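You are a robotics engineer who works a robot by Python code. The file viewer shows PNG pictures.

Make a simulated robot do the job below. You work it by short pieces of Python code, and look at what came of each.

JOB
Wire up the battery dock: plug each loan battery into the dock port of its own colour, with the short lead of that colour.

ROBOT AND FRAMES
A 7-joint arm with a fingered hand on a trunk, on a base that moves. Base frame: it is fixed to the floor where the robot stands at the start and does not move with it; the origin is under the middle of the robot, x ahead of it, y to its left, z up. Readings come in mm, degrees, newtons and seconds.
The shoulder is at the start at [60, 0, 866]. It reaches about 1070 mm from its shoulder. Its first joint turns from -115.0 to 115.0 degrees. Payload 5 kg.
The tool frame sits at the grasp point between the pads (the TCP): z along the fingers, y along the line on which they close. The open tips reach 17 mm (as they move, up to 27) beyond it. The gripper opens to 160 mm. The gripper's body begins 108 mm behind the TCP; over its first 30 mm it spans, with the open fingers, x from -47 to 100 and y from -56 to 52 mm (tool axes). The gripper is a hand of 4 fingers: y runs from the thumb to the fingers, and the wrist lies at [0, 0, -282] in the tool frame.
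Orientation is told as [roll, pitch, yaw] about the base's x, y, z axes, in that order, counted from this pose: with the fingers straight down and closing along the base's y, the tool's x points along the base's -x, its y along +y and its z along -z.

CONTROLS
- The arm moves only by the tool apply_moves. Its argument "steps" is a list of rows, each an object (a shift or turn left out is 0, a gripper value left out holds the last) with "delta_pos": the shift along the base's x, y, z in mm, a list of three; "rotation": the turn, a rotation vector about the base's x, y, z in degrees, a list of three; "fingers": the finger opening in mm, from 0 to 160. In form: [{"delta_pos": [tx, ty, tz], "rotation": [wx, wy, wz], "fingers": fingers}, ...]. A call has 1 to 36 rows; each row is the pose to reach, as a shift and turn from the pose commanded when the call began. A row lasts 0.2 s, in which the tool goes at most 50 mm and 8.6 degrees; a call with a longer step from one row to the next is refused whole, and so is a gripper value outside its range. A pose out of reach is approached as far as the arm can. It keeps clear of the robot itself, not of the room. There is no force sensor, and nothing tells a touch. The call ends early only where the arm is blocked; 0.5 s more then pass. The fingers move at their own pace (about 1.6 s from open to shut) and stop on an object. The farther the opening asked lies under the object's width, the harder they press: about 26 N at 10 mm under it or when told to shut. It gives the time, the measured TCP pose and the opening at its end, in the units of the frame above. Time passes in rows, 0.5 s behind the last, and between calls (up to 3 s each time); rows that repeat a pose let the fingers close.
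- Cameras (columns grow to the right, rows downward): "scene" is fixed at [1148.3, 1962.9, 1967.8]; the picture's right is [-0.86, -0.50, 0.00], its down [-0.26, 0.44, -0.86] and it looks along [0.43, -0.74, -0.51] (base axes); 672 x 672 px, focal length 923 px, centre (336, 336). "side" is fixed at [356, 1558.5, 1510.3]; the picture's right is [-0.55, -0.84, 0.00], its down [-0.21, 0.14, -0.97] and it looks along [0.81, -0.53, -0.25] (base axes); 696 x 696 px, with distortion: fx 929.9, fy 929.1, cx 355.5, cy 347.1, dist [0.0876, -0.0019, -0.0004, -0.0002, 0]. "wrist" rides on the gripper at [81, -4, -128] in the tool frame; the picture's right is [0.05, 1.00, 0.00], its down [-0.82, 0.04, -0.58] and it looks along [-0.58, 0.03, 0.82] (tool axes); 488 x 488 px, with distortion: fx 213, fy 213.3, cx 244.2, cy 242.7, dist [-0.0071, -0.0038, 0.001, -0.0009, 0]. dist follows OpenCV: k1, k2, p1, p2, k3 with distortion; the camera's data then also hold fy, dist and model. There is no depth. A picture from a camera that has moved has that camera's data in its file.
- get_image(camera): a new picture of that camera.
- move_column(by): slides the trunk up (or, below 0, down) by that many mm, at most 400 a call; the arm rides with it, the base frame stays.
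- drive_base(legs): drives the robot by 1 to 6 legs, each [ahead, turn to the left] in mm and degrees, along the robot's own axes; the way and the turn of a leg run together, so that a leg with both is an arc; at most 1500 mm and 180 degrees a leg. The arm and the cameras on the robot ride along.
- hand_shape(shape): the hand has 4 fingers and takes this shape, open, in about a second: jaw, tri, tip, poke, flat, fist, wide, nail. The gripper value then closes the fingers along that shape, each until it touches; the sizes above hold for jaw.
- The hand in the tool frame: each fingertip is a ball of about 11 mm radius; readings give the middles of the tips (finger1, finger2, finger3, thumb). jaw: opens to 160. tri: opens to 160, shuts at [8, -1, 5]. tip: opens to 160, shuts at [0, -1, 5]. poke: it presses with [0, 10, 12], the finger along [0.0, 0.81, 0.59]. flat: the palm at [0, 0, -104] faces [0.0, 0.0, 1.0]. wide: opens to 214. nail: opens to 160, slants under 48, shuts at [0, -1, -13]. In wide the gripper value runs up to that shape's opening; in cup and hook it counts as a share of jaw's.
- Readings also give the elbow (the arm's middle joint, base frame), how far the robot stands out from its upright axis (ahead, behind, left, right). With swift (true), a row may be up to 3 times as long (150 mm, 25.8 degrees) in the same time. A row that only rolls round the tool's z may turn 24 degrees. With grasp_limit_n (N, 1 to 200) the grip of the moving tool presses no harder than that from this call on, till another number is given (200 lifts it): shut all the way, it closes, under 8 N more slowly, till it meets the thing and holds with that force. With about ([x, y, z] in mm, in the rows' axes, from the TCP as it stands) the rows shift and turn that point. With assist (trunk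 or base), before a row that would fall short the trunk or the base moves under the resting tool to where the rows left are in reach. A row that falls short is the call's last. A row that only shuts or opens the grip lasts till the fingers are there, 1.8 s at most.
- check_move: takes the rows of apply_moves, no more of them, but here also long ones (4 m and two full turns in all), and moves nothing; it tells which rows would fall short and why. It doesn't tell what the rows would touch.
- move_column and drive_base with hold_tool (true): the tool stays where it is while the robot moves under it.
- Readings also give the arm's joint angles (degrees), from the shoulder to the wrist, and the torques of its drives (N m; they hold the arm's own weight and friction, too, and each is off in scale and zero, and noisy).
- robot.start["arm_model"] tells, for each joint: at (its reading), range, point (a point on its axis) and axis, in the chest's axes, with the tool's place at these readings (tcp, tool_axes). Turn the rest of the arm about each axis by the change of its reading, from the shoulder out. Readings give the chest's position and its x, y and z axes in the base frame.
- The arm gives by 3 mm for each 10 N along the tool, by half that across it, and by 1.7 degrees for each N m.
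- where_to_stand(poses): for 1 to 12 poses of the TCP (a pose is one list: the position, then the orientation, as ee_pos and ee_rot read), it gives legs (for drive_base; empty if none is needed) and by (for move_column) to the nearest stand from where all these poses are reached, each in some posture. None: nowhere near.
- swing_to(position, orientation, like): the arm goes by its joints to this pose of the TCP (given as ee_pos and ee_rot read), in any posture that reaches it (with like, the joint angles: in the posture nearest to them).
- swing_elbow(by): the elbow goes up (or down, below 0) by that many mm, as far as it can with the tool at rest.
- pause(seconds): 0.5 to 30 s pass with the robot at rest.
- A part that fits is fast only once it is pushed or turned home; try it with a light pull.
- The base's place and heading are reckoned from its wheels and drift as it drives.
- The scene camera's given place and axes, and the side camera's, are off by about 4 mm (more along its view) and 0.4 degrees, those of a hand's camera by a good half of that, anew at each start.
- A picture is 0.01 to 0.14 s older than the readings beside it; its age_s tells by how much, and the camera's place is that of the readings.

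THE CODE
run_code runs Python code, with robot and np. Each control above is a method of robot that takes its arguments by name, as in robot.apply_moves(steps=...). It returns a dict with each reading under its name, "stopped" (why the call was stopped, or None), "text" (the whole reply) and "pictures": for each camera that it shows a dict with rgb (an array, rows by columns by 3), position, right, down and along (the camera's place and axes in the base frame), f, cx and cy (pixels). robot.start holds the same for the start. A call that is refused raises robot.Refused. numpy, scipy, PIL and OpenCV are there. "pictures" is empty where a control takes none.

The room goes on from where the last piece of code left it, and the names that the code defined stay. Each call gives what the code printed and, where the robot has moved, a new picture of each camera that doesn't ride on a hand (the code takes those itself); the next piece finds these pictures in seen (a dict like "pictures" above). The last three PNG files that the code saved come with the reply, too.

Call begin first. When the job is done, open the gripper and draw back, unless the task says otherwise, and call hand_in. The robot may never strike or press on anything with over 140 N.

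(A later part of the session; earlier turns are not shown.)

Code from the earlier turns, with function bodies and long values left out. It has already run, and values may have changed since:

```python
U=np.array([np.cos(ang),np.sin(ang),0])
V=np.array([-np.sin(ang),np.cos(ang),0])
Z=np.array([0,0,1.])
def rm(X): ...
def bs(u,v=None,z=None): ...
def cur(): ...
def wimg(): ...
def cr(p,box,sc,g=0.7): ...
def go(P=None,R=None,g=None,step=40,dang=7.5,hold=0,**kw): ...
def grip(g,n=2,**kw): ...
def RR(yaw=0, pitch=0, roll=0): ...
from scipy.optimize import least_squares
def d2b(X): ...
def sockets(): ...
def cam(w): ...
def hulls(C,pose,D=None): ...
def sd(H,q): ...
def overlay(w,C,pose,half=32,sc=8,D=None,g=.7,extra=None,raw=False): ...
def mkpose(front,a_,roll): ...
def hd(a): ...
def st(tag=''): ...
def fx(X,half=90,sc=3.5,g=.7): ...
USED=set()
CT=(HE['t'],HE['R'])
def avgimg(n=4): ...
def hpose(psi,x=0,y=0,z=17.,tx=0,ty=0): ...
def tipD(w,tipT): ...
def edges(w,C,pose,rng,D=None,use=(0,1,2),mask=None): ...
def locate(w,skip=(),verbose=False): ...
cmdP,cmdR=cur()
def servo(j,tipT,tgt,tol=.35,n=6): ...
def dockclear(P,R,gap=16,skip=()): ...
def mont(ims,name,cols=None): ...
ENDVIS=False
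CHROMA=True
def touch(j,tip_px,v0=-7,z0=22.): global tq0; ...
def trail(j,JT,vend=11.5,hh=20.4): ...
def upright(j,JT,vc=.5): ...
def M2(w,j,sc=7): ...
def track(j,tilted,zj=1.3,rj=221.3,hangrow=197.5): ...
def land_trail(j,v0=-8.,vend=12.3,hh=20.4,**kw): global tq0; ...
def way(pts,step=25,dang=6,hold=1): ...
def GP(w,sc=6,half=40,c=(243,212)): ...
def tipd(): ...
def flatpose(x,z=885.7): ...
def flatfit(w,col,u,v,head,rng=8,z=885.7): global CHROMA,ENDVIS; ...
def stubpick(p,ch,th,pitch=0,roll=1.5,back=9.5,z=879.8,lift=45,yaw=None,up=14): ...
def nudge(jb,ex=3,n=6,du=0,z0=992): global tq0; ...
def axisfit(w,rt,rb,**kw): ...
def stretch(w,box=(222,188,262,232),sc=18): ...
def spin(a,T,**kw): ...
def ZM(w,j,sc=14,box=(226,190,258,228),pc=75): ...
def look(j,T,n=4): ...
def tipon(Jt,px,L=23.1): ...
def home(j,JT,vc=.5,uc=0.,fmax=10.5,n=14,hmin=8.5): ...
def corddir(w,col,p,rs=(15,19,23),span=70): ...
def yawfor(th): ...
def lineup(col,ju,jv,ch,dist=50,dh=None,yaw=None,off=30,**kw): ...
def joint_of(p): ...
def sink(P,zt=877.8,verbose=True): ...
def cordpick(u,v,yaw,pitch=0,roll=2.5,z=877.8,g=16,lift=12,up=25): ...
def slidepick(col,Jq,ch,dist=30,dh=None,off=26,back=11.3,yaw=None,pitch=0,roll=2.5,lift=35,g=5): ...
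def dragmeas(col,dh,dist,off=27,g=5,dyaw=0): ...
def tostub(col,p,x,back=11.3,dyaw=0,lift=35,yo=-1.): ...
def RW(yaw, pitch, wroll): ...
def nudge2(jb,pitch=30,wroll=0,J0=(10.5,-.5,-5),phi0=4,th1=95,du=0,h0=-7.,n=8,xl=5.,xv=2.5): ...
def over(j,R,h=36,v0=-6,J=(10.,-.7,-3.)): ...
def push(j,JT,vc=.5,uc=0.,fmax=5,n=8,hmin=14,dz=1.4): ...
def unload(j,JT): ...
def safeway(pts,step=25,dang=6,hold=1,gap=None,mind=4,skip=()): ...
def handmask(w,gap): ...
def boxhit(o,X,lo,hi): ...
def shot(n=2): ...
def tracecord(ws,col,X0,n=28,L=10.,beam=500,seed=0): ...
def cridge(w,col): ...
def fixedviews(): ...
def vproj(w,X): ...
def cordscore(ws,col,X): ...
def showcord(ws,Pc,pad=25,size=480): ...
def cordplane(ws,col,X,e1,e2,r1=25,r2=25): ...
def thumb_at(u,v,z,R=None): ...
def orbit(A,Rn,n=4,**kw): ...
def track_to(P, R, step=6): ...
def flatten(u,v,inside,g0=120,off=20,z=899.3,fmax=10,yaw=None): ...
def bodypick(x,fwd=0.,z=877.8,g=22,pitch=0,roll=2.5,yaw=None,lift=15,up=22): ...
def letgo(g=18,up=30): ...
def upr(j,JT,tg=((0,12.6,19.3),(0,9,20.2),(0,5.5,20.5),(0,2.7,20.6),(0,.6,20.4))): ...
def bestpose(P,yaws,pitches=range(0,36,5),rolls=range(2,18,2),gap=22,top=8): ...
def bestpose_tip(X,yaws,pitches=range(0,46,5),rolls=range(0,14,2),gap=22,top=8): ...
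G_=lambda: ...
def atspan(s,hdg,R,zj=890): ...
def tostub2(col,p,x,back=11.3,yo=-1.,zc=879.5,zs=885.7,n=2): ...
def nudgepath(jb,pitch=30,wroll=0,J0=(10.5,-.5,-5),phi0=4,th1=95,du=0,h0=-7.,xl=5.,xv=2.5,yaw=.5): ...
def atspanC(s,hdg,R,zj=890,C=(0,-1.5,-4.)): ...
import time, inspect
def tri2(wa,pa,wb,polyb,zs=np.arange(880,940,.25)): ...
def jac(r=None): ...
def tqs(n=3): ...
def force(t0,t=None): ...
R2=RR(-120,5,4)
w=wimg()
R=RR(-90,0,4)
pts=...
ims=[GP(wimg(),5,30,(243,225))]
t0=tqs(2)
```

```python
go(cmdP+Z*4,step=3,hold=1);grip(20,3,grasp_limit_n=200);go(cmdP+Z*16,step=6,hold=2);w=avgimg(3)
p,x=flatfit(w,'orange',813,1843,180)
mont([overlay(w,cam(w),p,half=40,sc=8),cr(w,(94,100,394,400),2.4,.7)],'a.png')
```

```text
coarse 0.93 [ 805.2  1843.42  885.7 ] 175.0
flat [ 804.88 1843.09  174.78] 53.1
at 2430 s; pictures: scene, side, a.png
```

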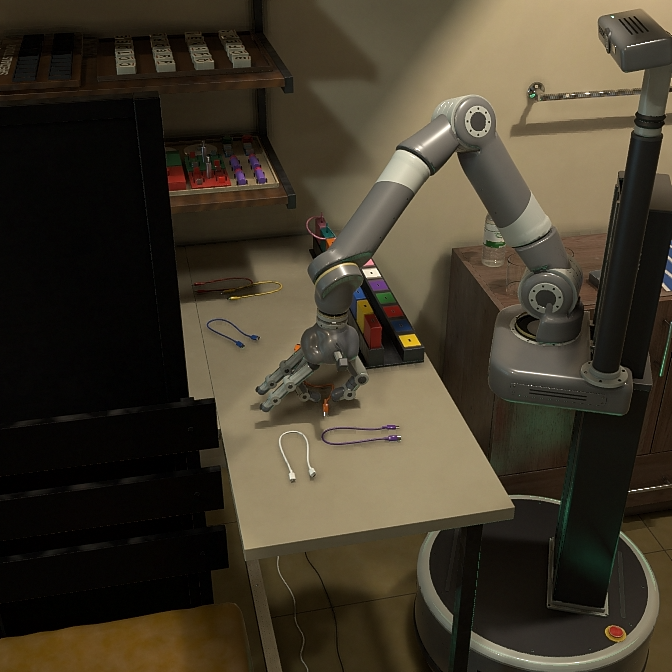

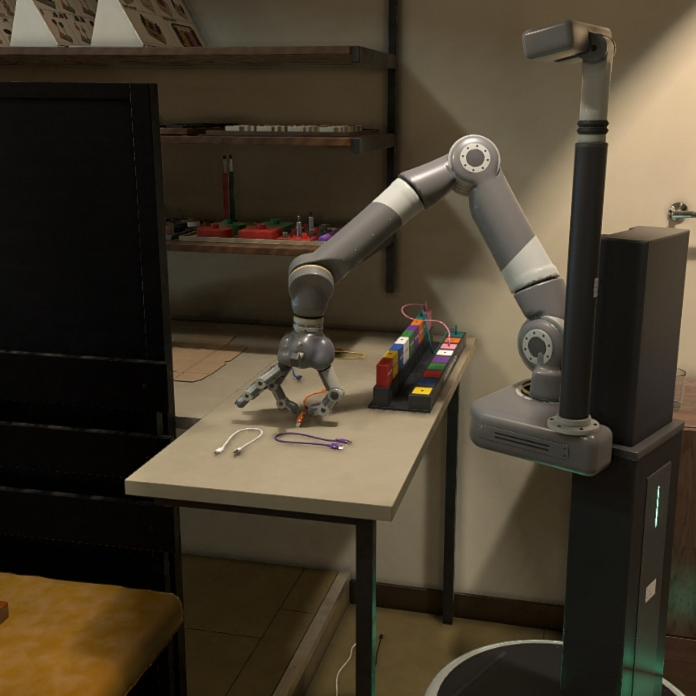

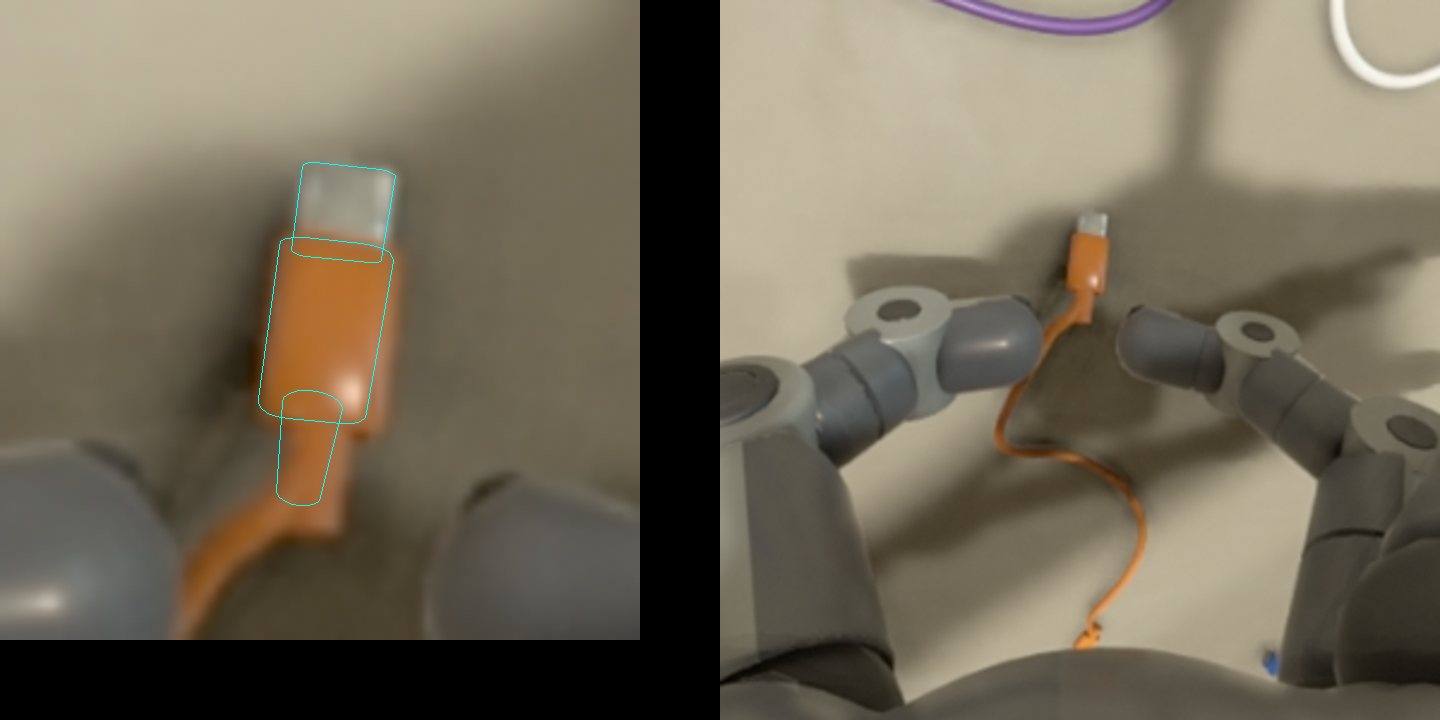

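```python
go(cmdP-Z*14,step=6,hold=1);go(cmdP-V*6,g=44,hold=4);go(cmdP+Z*22,step=6,hold=2);go(cmdP+V*6,hold=1);w=avgimg(3)
p,x=flatfit(w,'orange',808,1843,178,rng=12)
mont([overlay(w,cam(w),p,half=40,sc=8),cr(w,(94,100,394,400),2.4,.7)],'a.png')
```

```text
coarse 0.95 [ 804.44 1843.58  885.7 ] 178.0
flat [ 805.42 1843.46  175.76] 40.9
at 2434 s; pictures: scene, side, a.png
```

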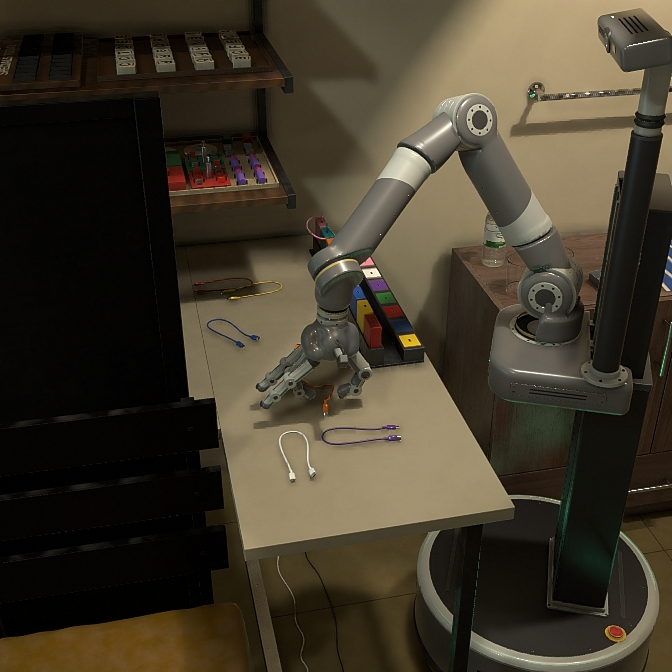

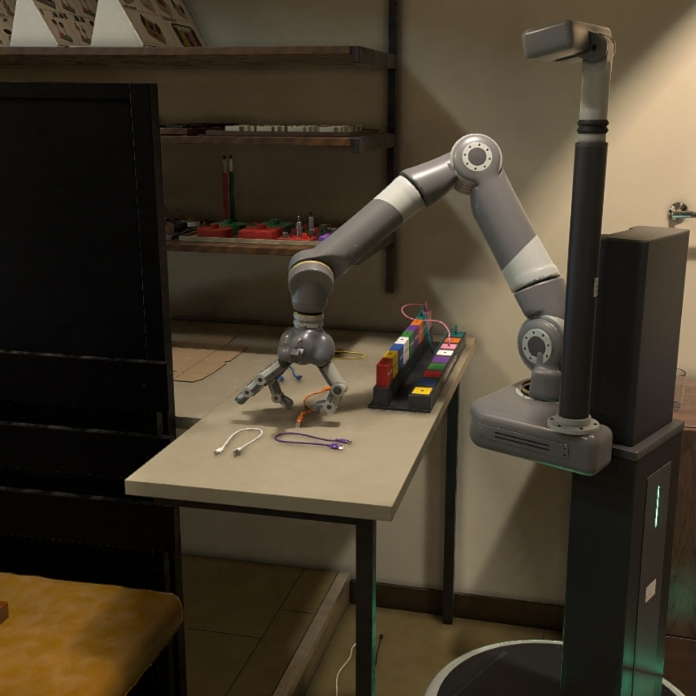

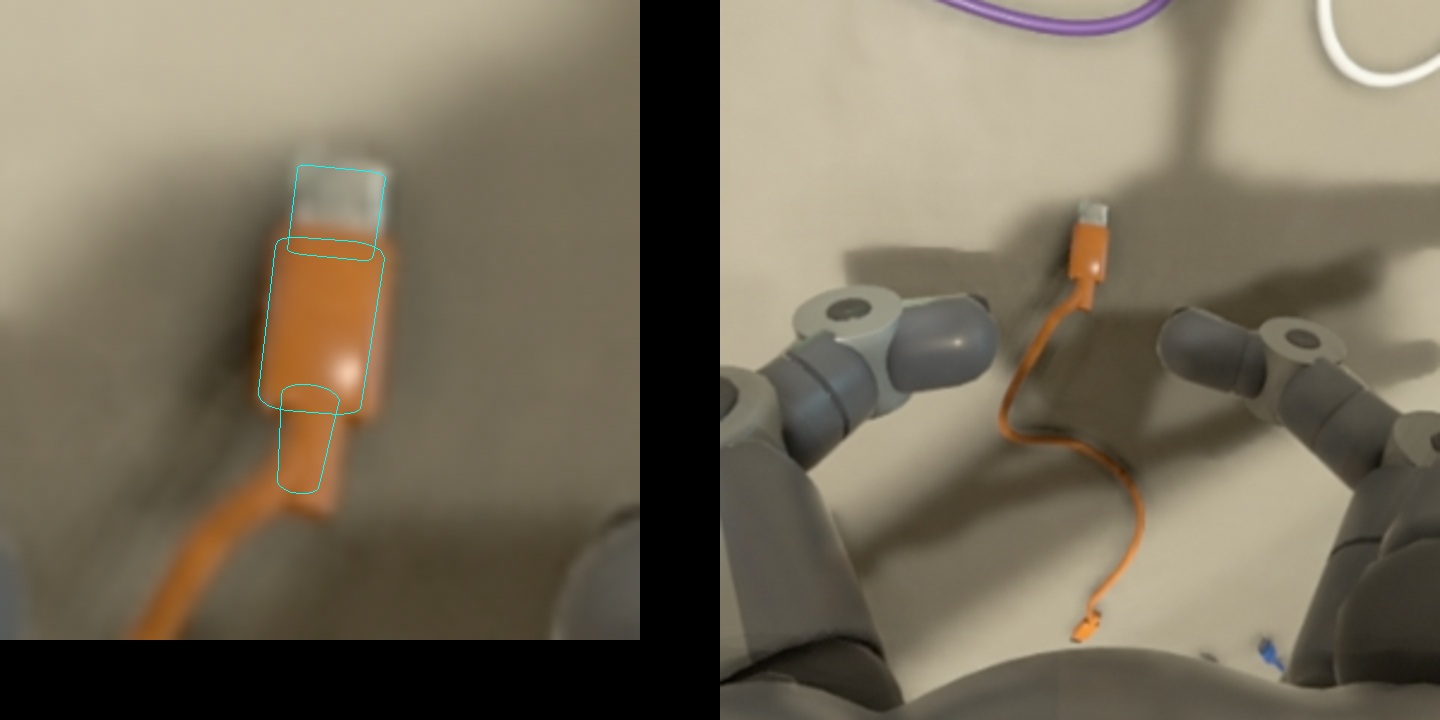

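```python
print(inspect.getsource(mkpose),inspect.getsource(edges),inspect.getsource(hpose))
def tiltpose(x):
    # x: u,v,z of body middle, heading, elevation(down +), roll
    a=hd(x[3])*np.cos(np.radians(x[4]))-Z*np.sin(np.radians(x[4]));b=hd(x[3]+90);n=np.cross(a,b);r=np.radians(x[5])
    b2=b*np.cos(r)+n*np.sin(r);return (bs(*x[:3])+a*7.7,np.c_[a,b2,np.cross(a,b2)])
def genfit(ws,col,x,posef,sig,rs=(5,3.5,2.5,2,1.5,1.3),extra=None,vis=None,verbose=True):
    global ENDVIS,CHROMA
    ENDVIS=False;CHROMA=col!='white';x=np.array(x,float);x0=x.copy();sig=np.array(sig,float);Cs=[w_ if isinstance(w_,tuple) else (w_,cam(w_)) for w_ in ws]
    for r_ in rs:
        Es=[edges(w_,C,posef(x),r_) for w_,C in Cs]
        if vis is not None: Es=[e[vis(e)] for e in Es]
        def g(x):
            r=[]
            for (w_,C),e in zip(Cs,Es):
                Hs=hulls(C,posef(x));r+=[sd(Hs[k],e[e[:,0]==k,1:3])*np.sqrt(e[e[:,0]==k,3]) for k in range(3) if (e[:,0]==k).any()]
            return np.concatenate(r)
        f=lambda d:np.r_[g(x0+d),d/sig*.5,extra(x0+d) if extra else []]
        x=x0+least_squares(f,x-x0+1e-3,loss='soft_l1',f_scale=.5,x_scale=np.minimum(sig,5)).x
    sc=np.exp(-(g(x)/.5)**2).sum()
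    if verbose:print('fit',x,round(sc,1))
    return posef(x),x,sc
w1=w;go(cmdP+V*28-U*5+Z*5,RR(-110,0,4),hold=2);w2=avgimg(3)
low=lambda x:[(x[2]-15.4*np.sin(np.radians(x[4]))-1.25*np.cos(np.radians(x[4]))-882.7)*1.]
best=max([genfit([w1,w2],'orange',[804-e*.08,1843.5,882.7+15.4*np.sin(np.radians(e))+1,178,e,0],tiltpose,[20,20,20,40,60,40],extra=low) for e in (25,40,55)],key=lambda t:t[2]);p,x,_=best
mont([overlay(w_,cam(w_),p,half=40,sc=8) for w_ in (w1,w2)],'a.png')
```

```text
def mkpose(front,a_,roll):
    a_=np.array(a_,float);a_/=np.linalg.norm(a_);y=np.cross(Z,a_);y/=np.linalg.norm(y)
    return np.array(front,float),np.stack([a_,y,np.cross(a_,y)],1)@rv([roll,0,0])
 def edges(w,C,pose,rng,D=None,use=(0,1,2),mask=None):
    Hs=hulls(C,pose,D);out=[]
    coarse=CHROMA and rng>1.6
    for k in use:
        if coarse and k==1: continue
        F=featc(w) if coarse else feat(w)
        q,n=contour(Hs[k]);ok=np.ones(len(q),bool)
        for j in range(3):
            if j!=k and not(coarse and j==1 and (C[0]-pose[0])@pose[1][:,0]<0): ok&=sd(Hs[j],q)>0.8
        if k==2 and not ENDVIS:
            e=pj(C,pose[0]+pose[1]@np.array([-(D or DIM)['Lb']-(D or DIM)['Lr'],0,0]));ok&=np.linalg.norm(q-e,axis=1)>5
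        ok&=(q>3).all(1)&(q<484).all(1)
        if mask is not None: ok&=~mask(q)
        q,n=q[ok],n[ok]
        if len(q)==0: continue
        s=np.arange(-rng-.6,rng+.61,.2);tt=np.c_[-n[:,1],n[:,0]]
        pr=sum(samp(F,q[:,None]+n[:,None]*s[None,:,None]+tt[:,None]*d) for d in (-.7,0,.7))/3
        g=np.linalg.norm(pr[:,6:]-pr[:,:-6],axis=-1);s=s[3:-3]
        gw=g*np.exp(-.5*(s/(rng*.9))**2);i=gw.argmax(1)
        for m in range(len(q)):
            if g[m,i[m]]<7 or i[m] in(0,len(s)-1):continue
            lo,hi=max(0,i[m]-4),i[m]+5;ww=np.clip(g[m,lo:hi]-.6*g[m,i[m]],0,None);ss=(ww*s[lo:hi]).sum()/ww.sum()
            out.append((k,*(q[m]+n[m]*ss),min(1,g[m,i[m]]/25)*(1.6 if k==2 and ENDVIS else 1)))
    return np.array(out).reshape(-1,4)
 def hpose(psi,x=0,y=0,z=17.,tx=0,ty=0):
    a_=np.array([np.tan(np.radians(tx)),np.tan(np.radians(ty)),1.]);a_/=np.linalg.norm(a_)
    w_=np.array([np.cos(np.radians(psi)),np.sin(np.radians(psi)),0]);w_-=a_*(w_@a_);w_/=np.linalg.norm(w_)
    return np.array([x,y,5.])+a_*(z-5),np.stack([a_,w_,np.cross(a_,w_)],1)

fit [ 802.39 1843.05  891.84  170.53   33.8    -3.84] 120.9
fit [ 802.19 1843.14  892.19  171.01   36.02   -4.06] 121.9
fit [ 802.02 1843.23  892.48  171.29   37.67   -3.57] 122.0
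at 2435 s; pictures: scene, side, a.png
```

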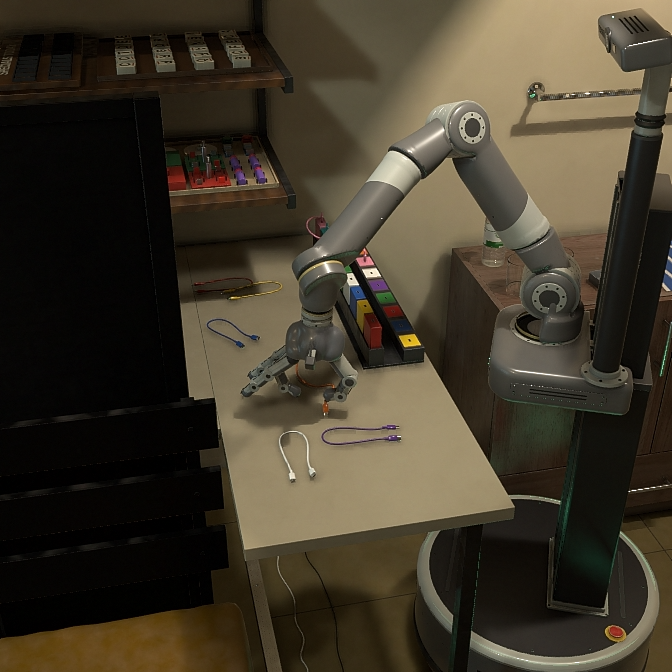

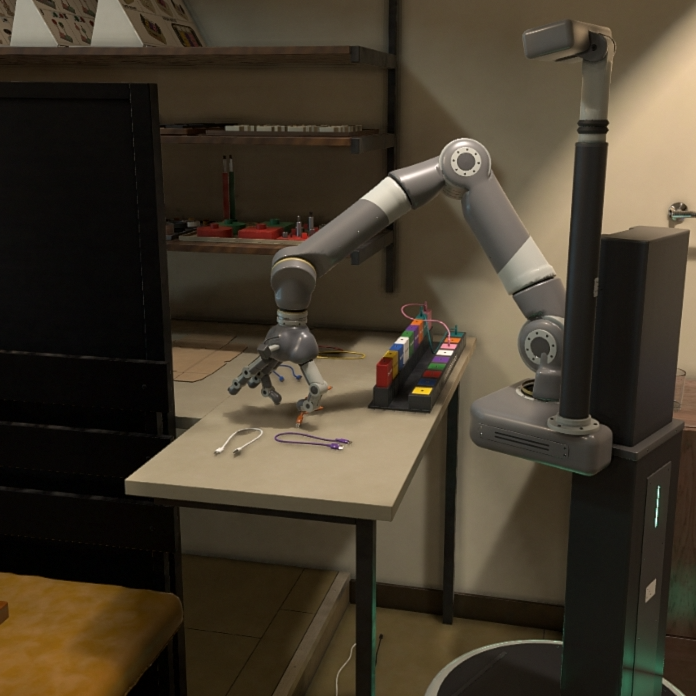

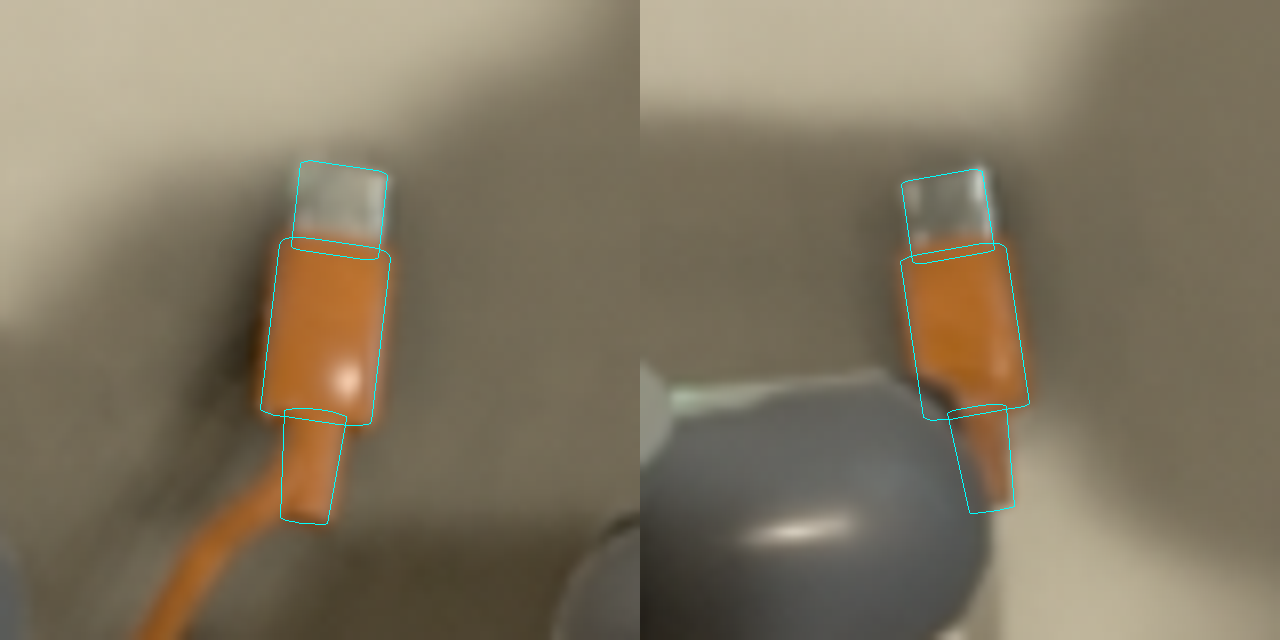

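```python
R=RR(x[3]+90-360,-25,3.5);NP=np.array([0,-1,-3.5])
Pg=p[0]-10.4*p[1][:,0]-R@NP;print(rm(Pg),dockclear(Pg,R,24))
go(cmdP+Z*25,step=10);go(Pg-R[:,2]*30+Z*5,R,g=26,step=10,hold=2);w0=wimg()
e=cur()[0]-cmdP;go(Pg-e*.6,step=5,hold=2);w1=wimg();st()
mont([overlay(w_,cam(w_),p,half=40,sc=8) for w_ in (w0,w1)],'a.png')
```

```text
[ 802.89 1844.33  891.02] (('desk', 3.9, [0, -30, -2]), ('desk', -13.7, [-30, 100, 4]), ('chair', 118.0, [30, 124, -14]))
 err [-0.17  0.38  0.14] rot [-0.18 -0.11  0.17] gap 25.3 tips [[0.0, 23.4, -11.9], [0.0, -26.5, -13.5]] idle -14.2 -14.6 tq [1.05, -17.87, 7.33, -5.4, 0.36, -0.38, 0.13]
at 2439 s; pictures: scene, side, a.png
```

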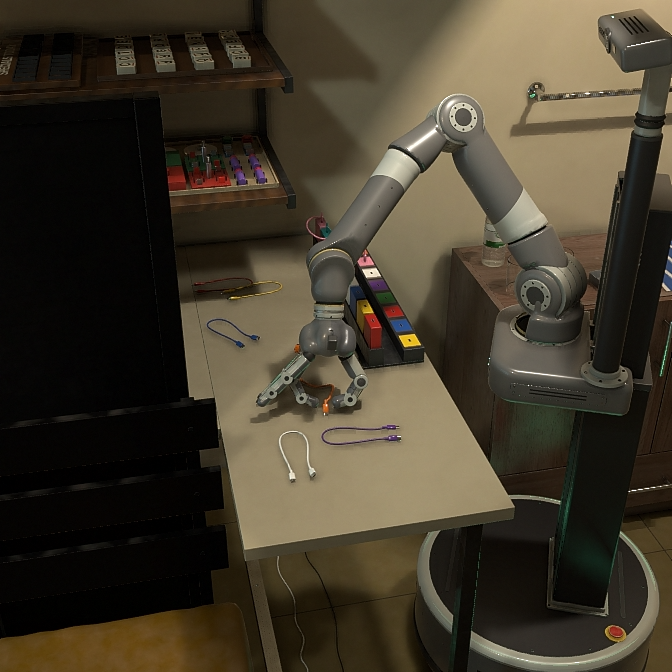

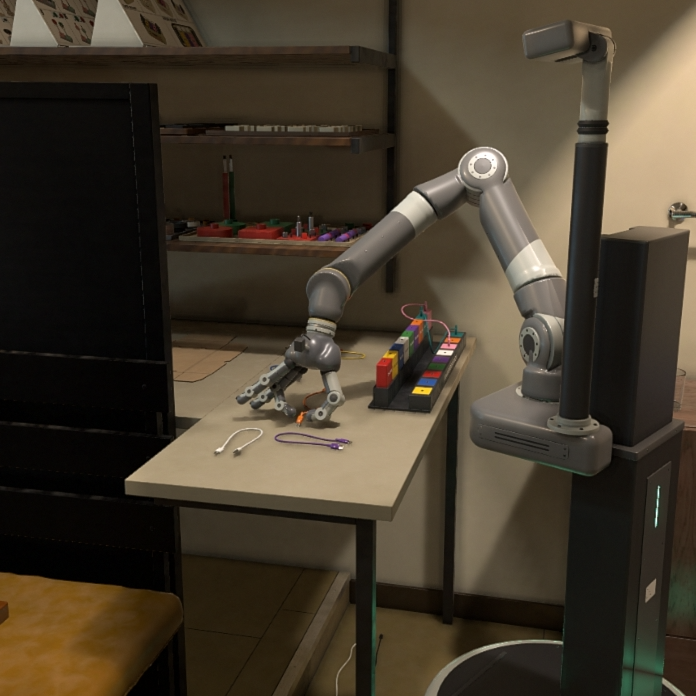

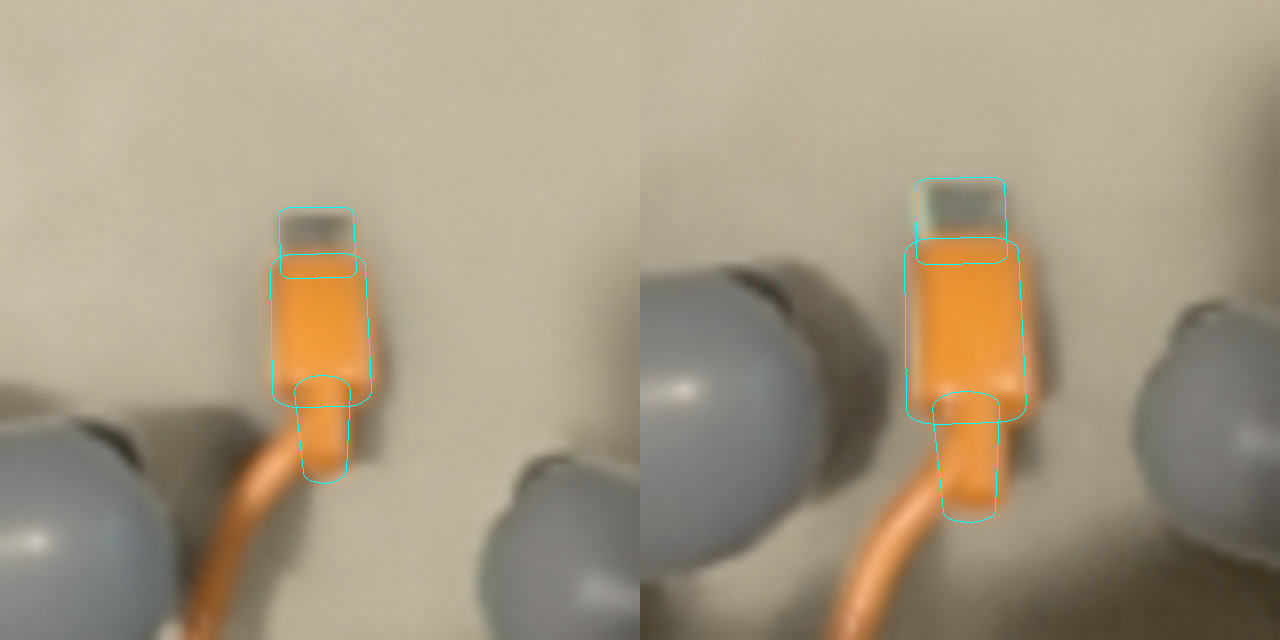

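```python
go(cmdP+R[:,1]*.8,hold=1)
grip(0,4,grasp_limit_n=6);w2=wimg();st('shut')
go(cmdP+Z*20,step=5,hold=2);w3=avgimg(3);st('up')
mont([GP(w_,10,30,(243,222)) for w_ in (w2,w3)]+fx(cmdP,half=40,sc=7.5),'a.png',3)
```

```text
shut err [0.2  1.17 0.6 ] rot [-0.5  -0.1  -0.02] gap 2.7 tips [[0.3, 11.1, -12.3], [-0.2, -16.1, -14.0]] idle 0.7 -2.7 tq [0.64, -16.69, 6.67, -4.04, 0.61, 0.4, 0.32]
up err [ 0.57  0.68 -0.5 ] rot [-0.18 -0.11  0.17] gap 2.7 tips [[0.3, 11.1, -12.3], [-0.2, -16.1, -14.0]] idle 3.4 1.6 tq [0.17, -16.43, 6.62, -6.09, 0.28, -0.24, 0.05]
at 2443 s; pictures: scene, side, a.png
```

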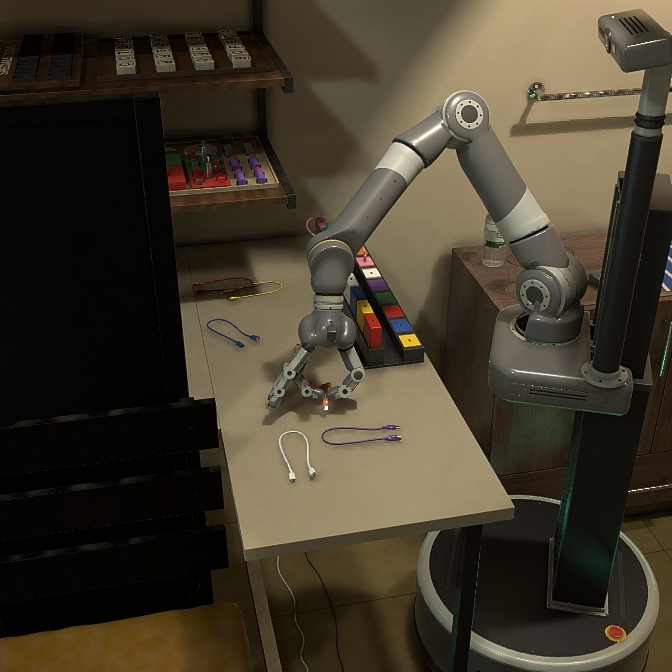

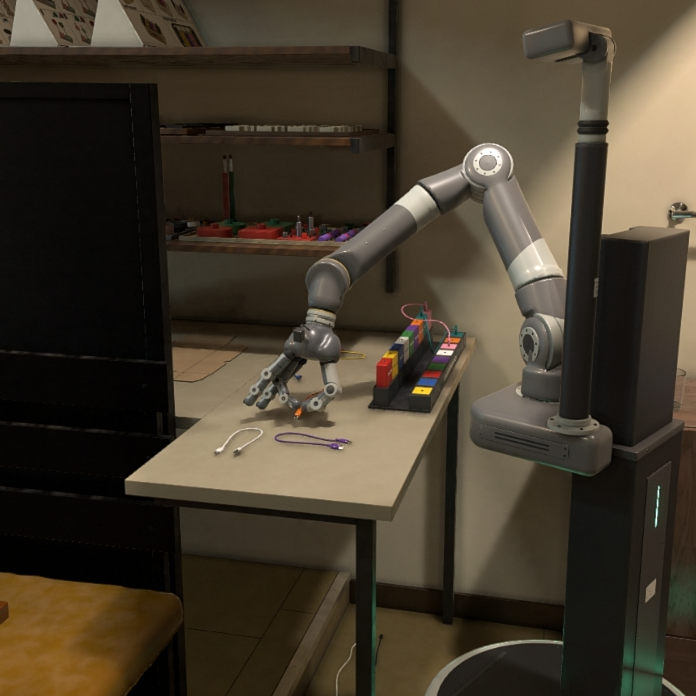

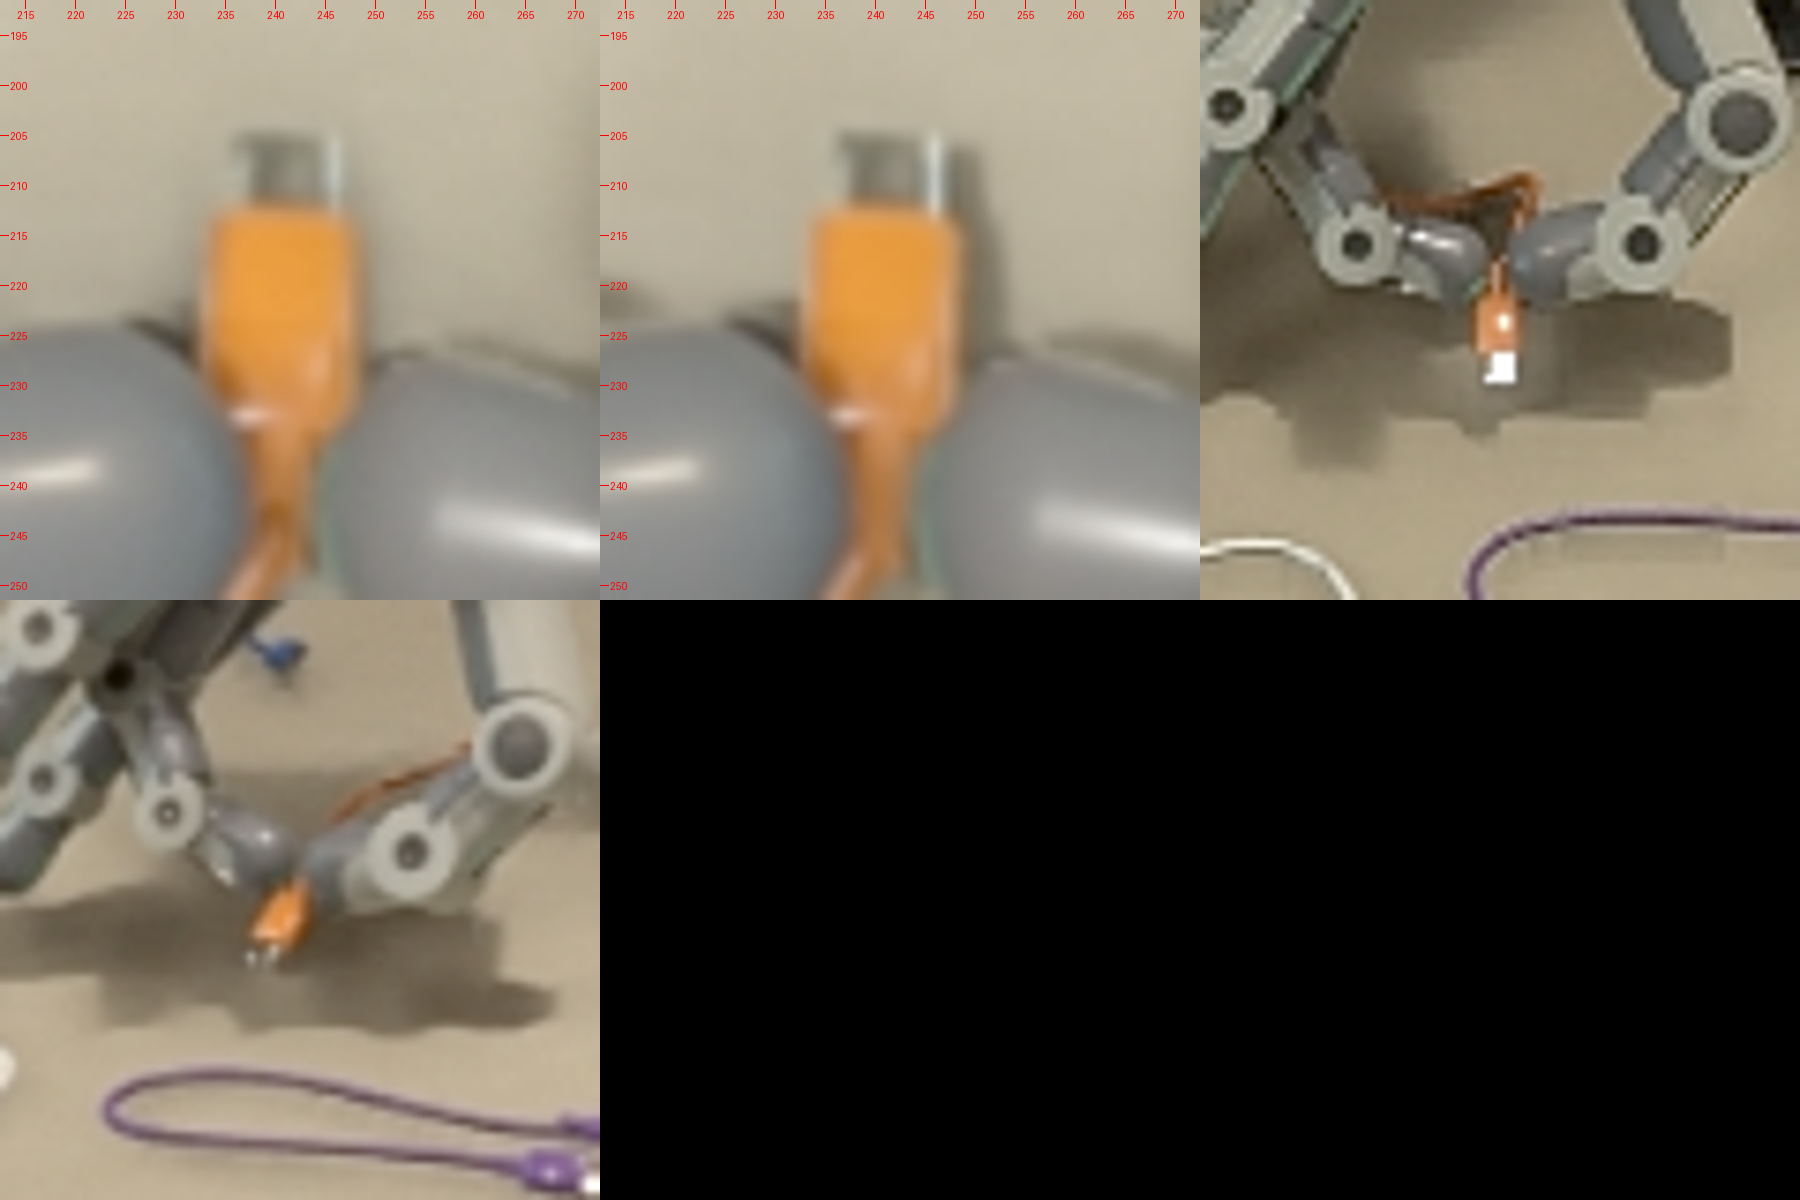

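```python
def hp(x):
    # x: crossing x at z=-3.5, y, distance from there to the body front, angle from tool z to +x, side tilt, twist
    th,ty,tw=np.radians(x[3:6]);a=np.array([np.sin(th)*np.cos(ty),np.sin(ty),np.cos(th)*np.cos(ty)]);b=np.array([0,1.,0]);b-=a*(a@b);b/=np.linalg.norm(b);n=np.cross(a,b)
    b=b*np.cos(tw)+n*np.sin(tw);return np.array([x[0],x[1],-3.5])+a*x[2],np.c_[a,b,np.cross(a,b)]
def handfit(w,col,x0=(0,-1.5,10.4,26,0,0),sig=(1.5,2,3,8,8,4),rowmax=224.5,rs=(3.5,2.5,2,1.5,1.3,1.2),verbose=True):
    return genfit([(w,CT)],col,x0,hp,sig,rs=rs,vis=lambda e:e[:,2]<rowmax,verbose=verbose)
print(CT[0])
for th in (18,26,34):
    ph,xh,_=handfit(w3,'orange',(0,-1.5,10.4,th,0,0));print('  tip',ph[0]+7.7*ph[1][:,0])
ph,xh,_=handfit(w3,'orange')
mont([overlay(w3,CT,ph,half=26,sc=14)],'a.png')
```

```text
[  81.43   -3.89 -129.2 ]
fit [ 3.94 -2.41 14.13 14.1   2.98 -3.12] 23.3
  tip [ 9.25 -1.27 17.65]
fit [ 0.65 -2.12 15.48 30.32  1.33  0.49] 36.4
  tip [12.35 -1.58 16.5 ]
fit [ 0.46 -2.16 15.4  31.43  1.54  0.91] 33.0
  tip [12.5  -1.54 16.21]
fit [ 0.65 -2.12 15.48 30.32  1.33  0.49] 36.4
at 2443 s; pictures: a.png
```

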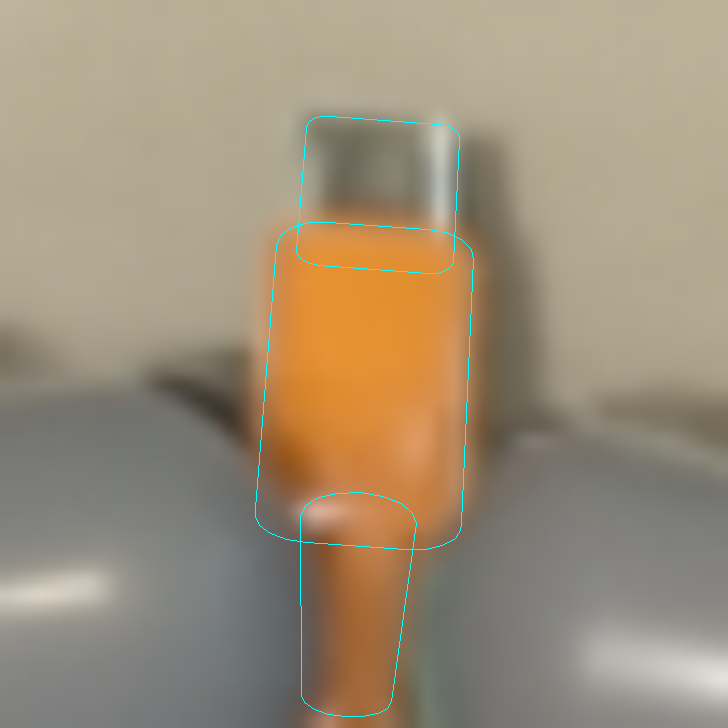

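```python
TT=np.array([11.5,-1.6,15.]);Rh=RR(.5,28,2.5);j=15
Pj=d2b(sockets()[j]+[0,5,22])-Rh@TT
print(rm(Pj),dockclear(Pj,Rh,2),dockclear(Pj-Z*30-V*5,Rh,2))
safeway([(bs(840,1850,1000),RR(-99,0,3)),(bs(960,1870,1130),RR(-80,10,3)),(bs(1020,1880,1140),RR(0,20,3))],step=25,hold=2)
ims=fx(bs(1050,1850,1000),half=110,sc=3)
safeway([(bs(1130,1830,1090),Rh),(bs(1260,1765,1065),Rh),(Pj+Z*30,Rh)],step=18,hold=2);w=shot(3);print(tipd())
mont(ims+fx(bs(1280,1770,960),half=80,sc=4.1)+[GP(w,10,33,(243,212))],'a.png',3)
```

```text
[1367.51 1716.88 1021.38] (('plug16', 30.1, [0, -33, -13]), ('bats', 16.2, [30, 100, 4]), ('shelf1', 105.4, [-30, 70, -58])) (('bats', 7.1, [0, -19, -2]), ('bats', -0.3, [30, 100, 4]), ('shelf1', 110.5, [-52, 0, -137]))
min dock ('bats', 91.7, [-20, -26, -125]) [ 810.67 1846.24  928.88] furn ('panel', 114.2, [30, 124, -14]) [ 855.   1852.5  1016.25]
min dock ('plug16', 55.7, [0, -33, -13]) [1367.51 1716.88 1051.38] furn ('shelf1', 16.1, [0, -61, -47]) [1144.44 1822.78 1087.22]
27.200000000000003
at 2456 s; pictures: scene, side, a.png
```

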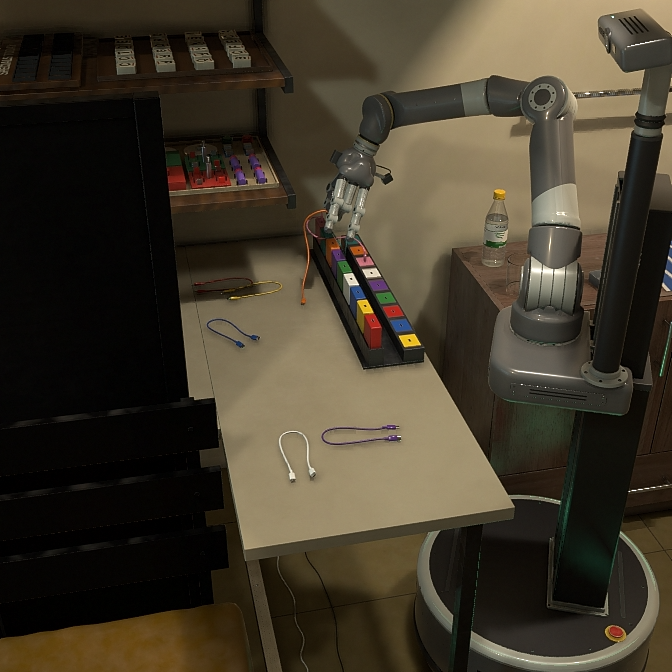

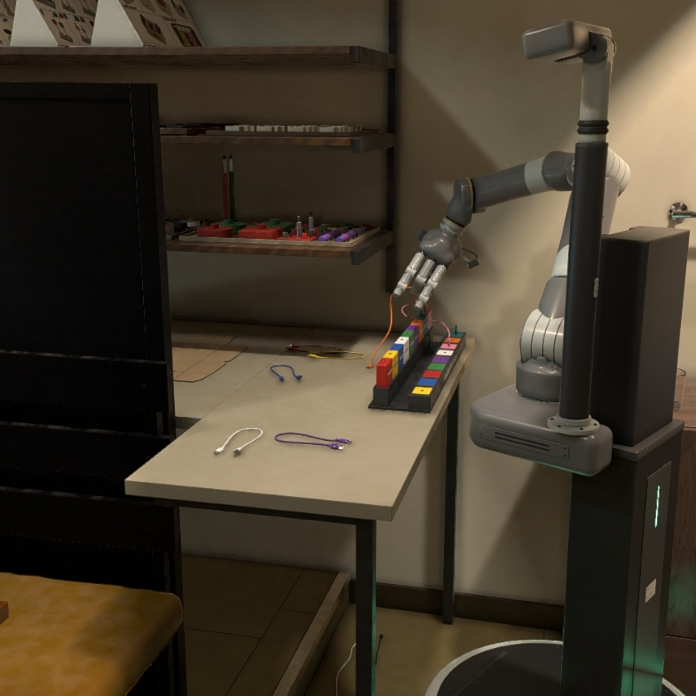

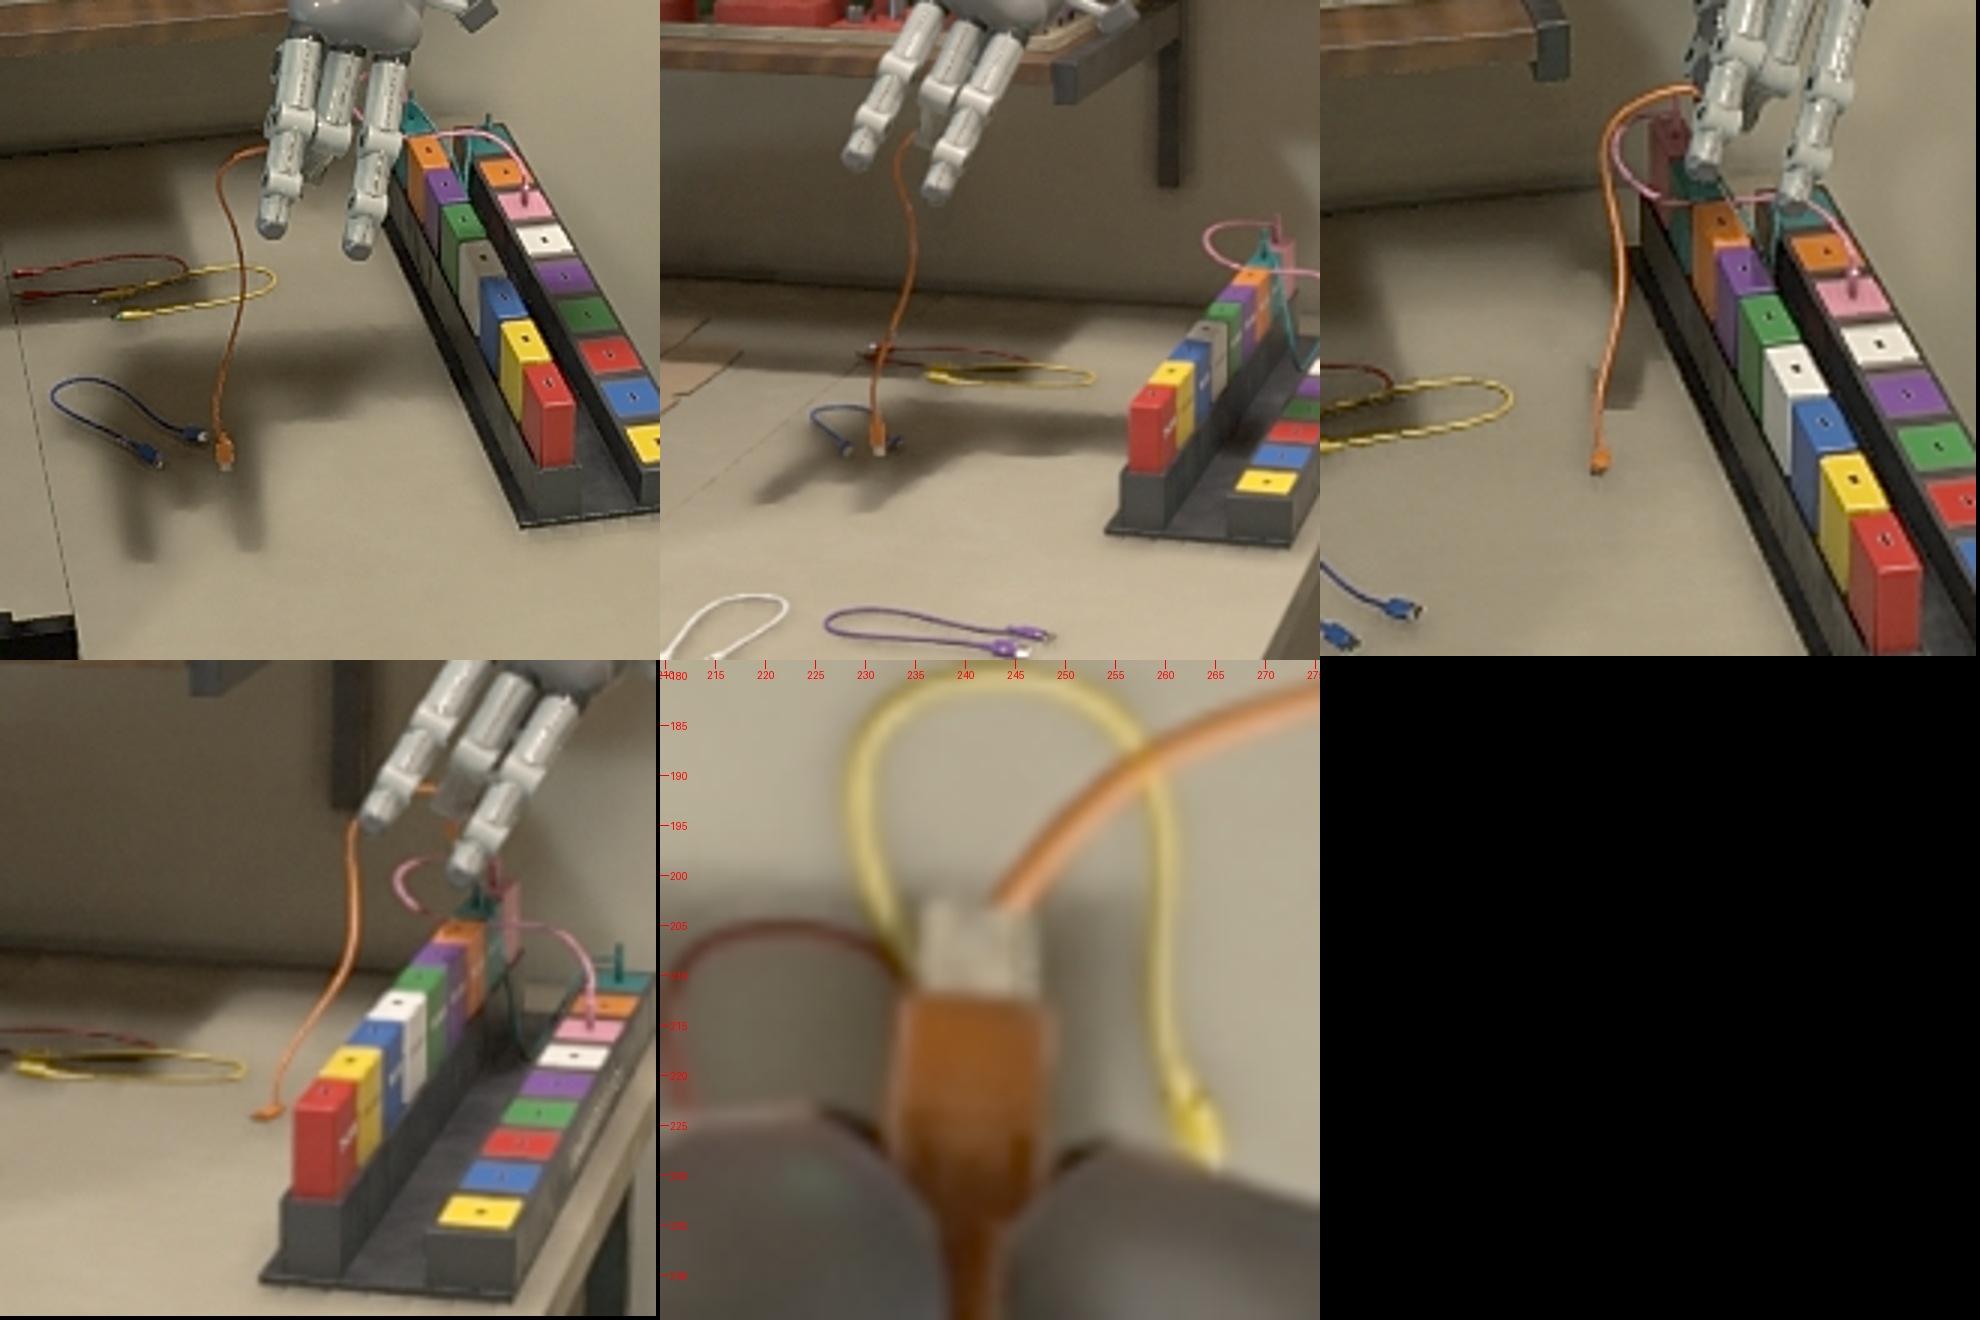

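```python
go(Pj,step=8,hold=2);w=shot(3);ph,xh,_=handfit(w,'orange',(0.5,-2,14,30,0,0));TT=ph[0]+7.7*ph[1][:,0];print(TT)
ims=[overlay(w,CT,ph,half=26,sc=11)]
w,t_=servo(j,TT,(0,5,8),tol=.5);w=avgimg(3);locate(w,skip=(j,));print(tipD(w,TT)-sockets()[j],w['ns'])
ph,xh,_=handfit(w,'orange',(0.5,-2,14,30,0,0));print(ph[0]+7.7*ph[1][:,0])
ims+=[overlay(w,CT,ph,half=26,sc=11),ZM(w,j,10,(215,176,270,232))]+fx(cmdP,half=36,sc=8)
mont(ims,'a.png',3)
```

```text
fit [ 2.27 -3.28 14.73 21.87  4.67  1.14] 29.3
[10.6  -1.45 17.25]
[-0.15  5.    8.23] (3, 71)
fit [ 2.   -2.41 14.49 22.12  2.    0.79] 28.1
[10.35 -1.63 17.04]
at 2460 s; pictures: scene, side, a.png
```

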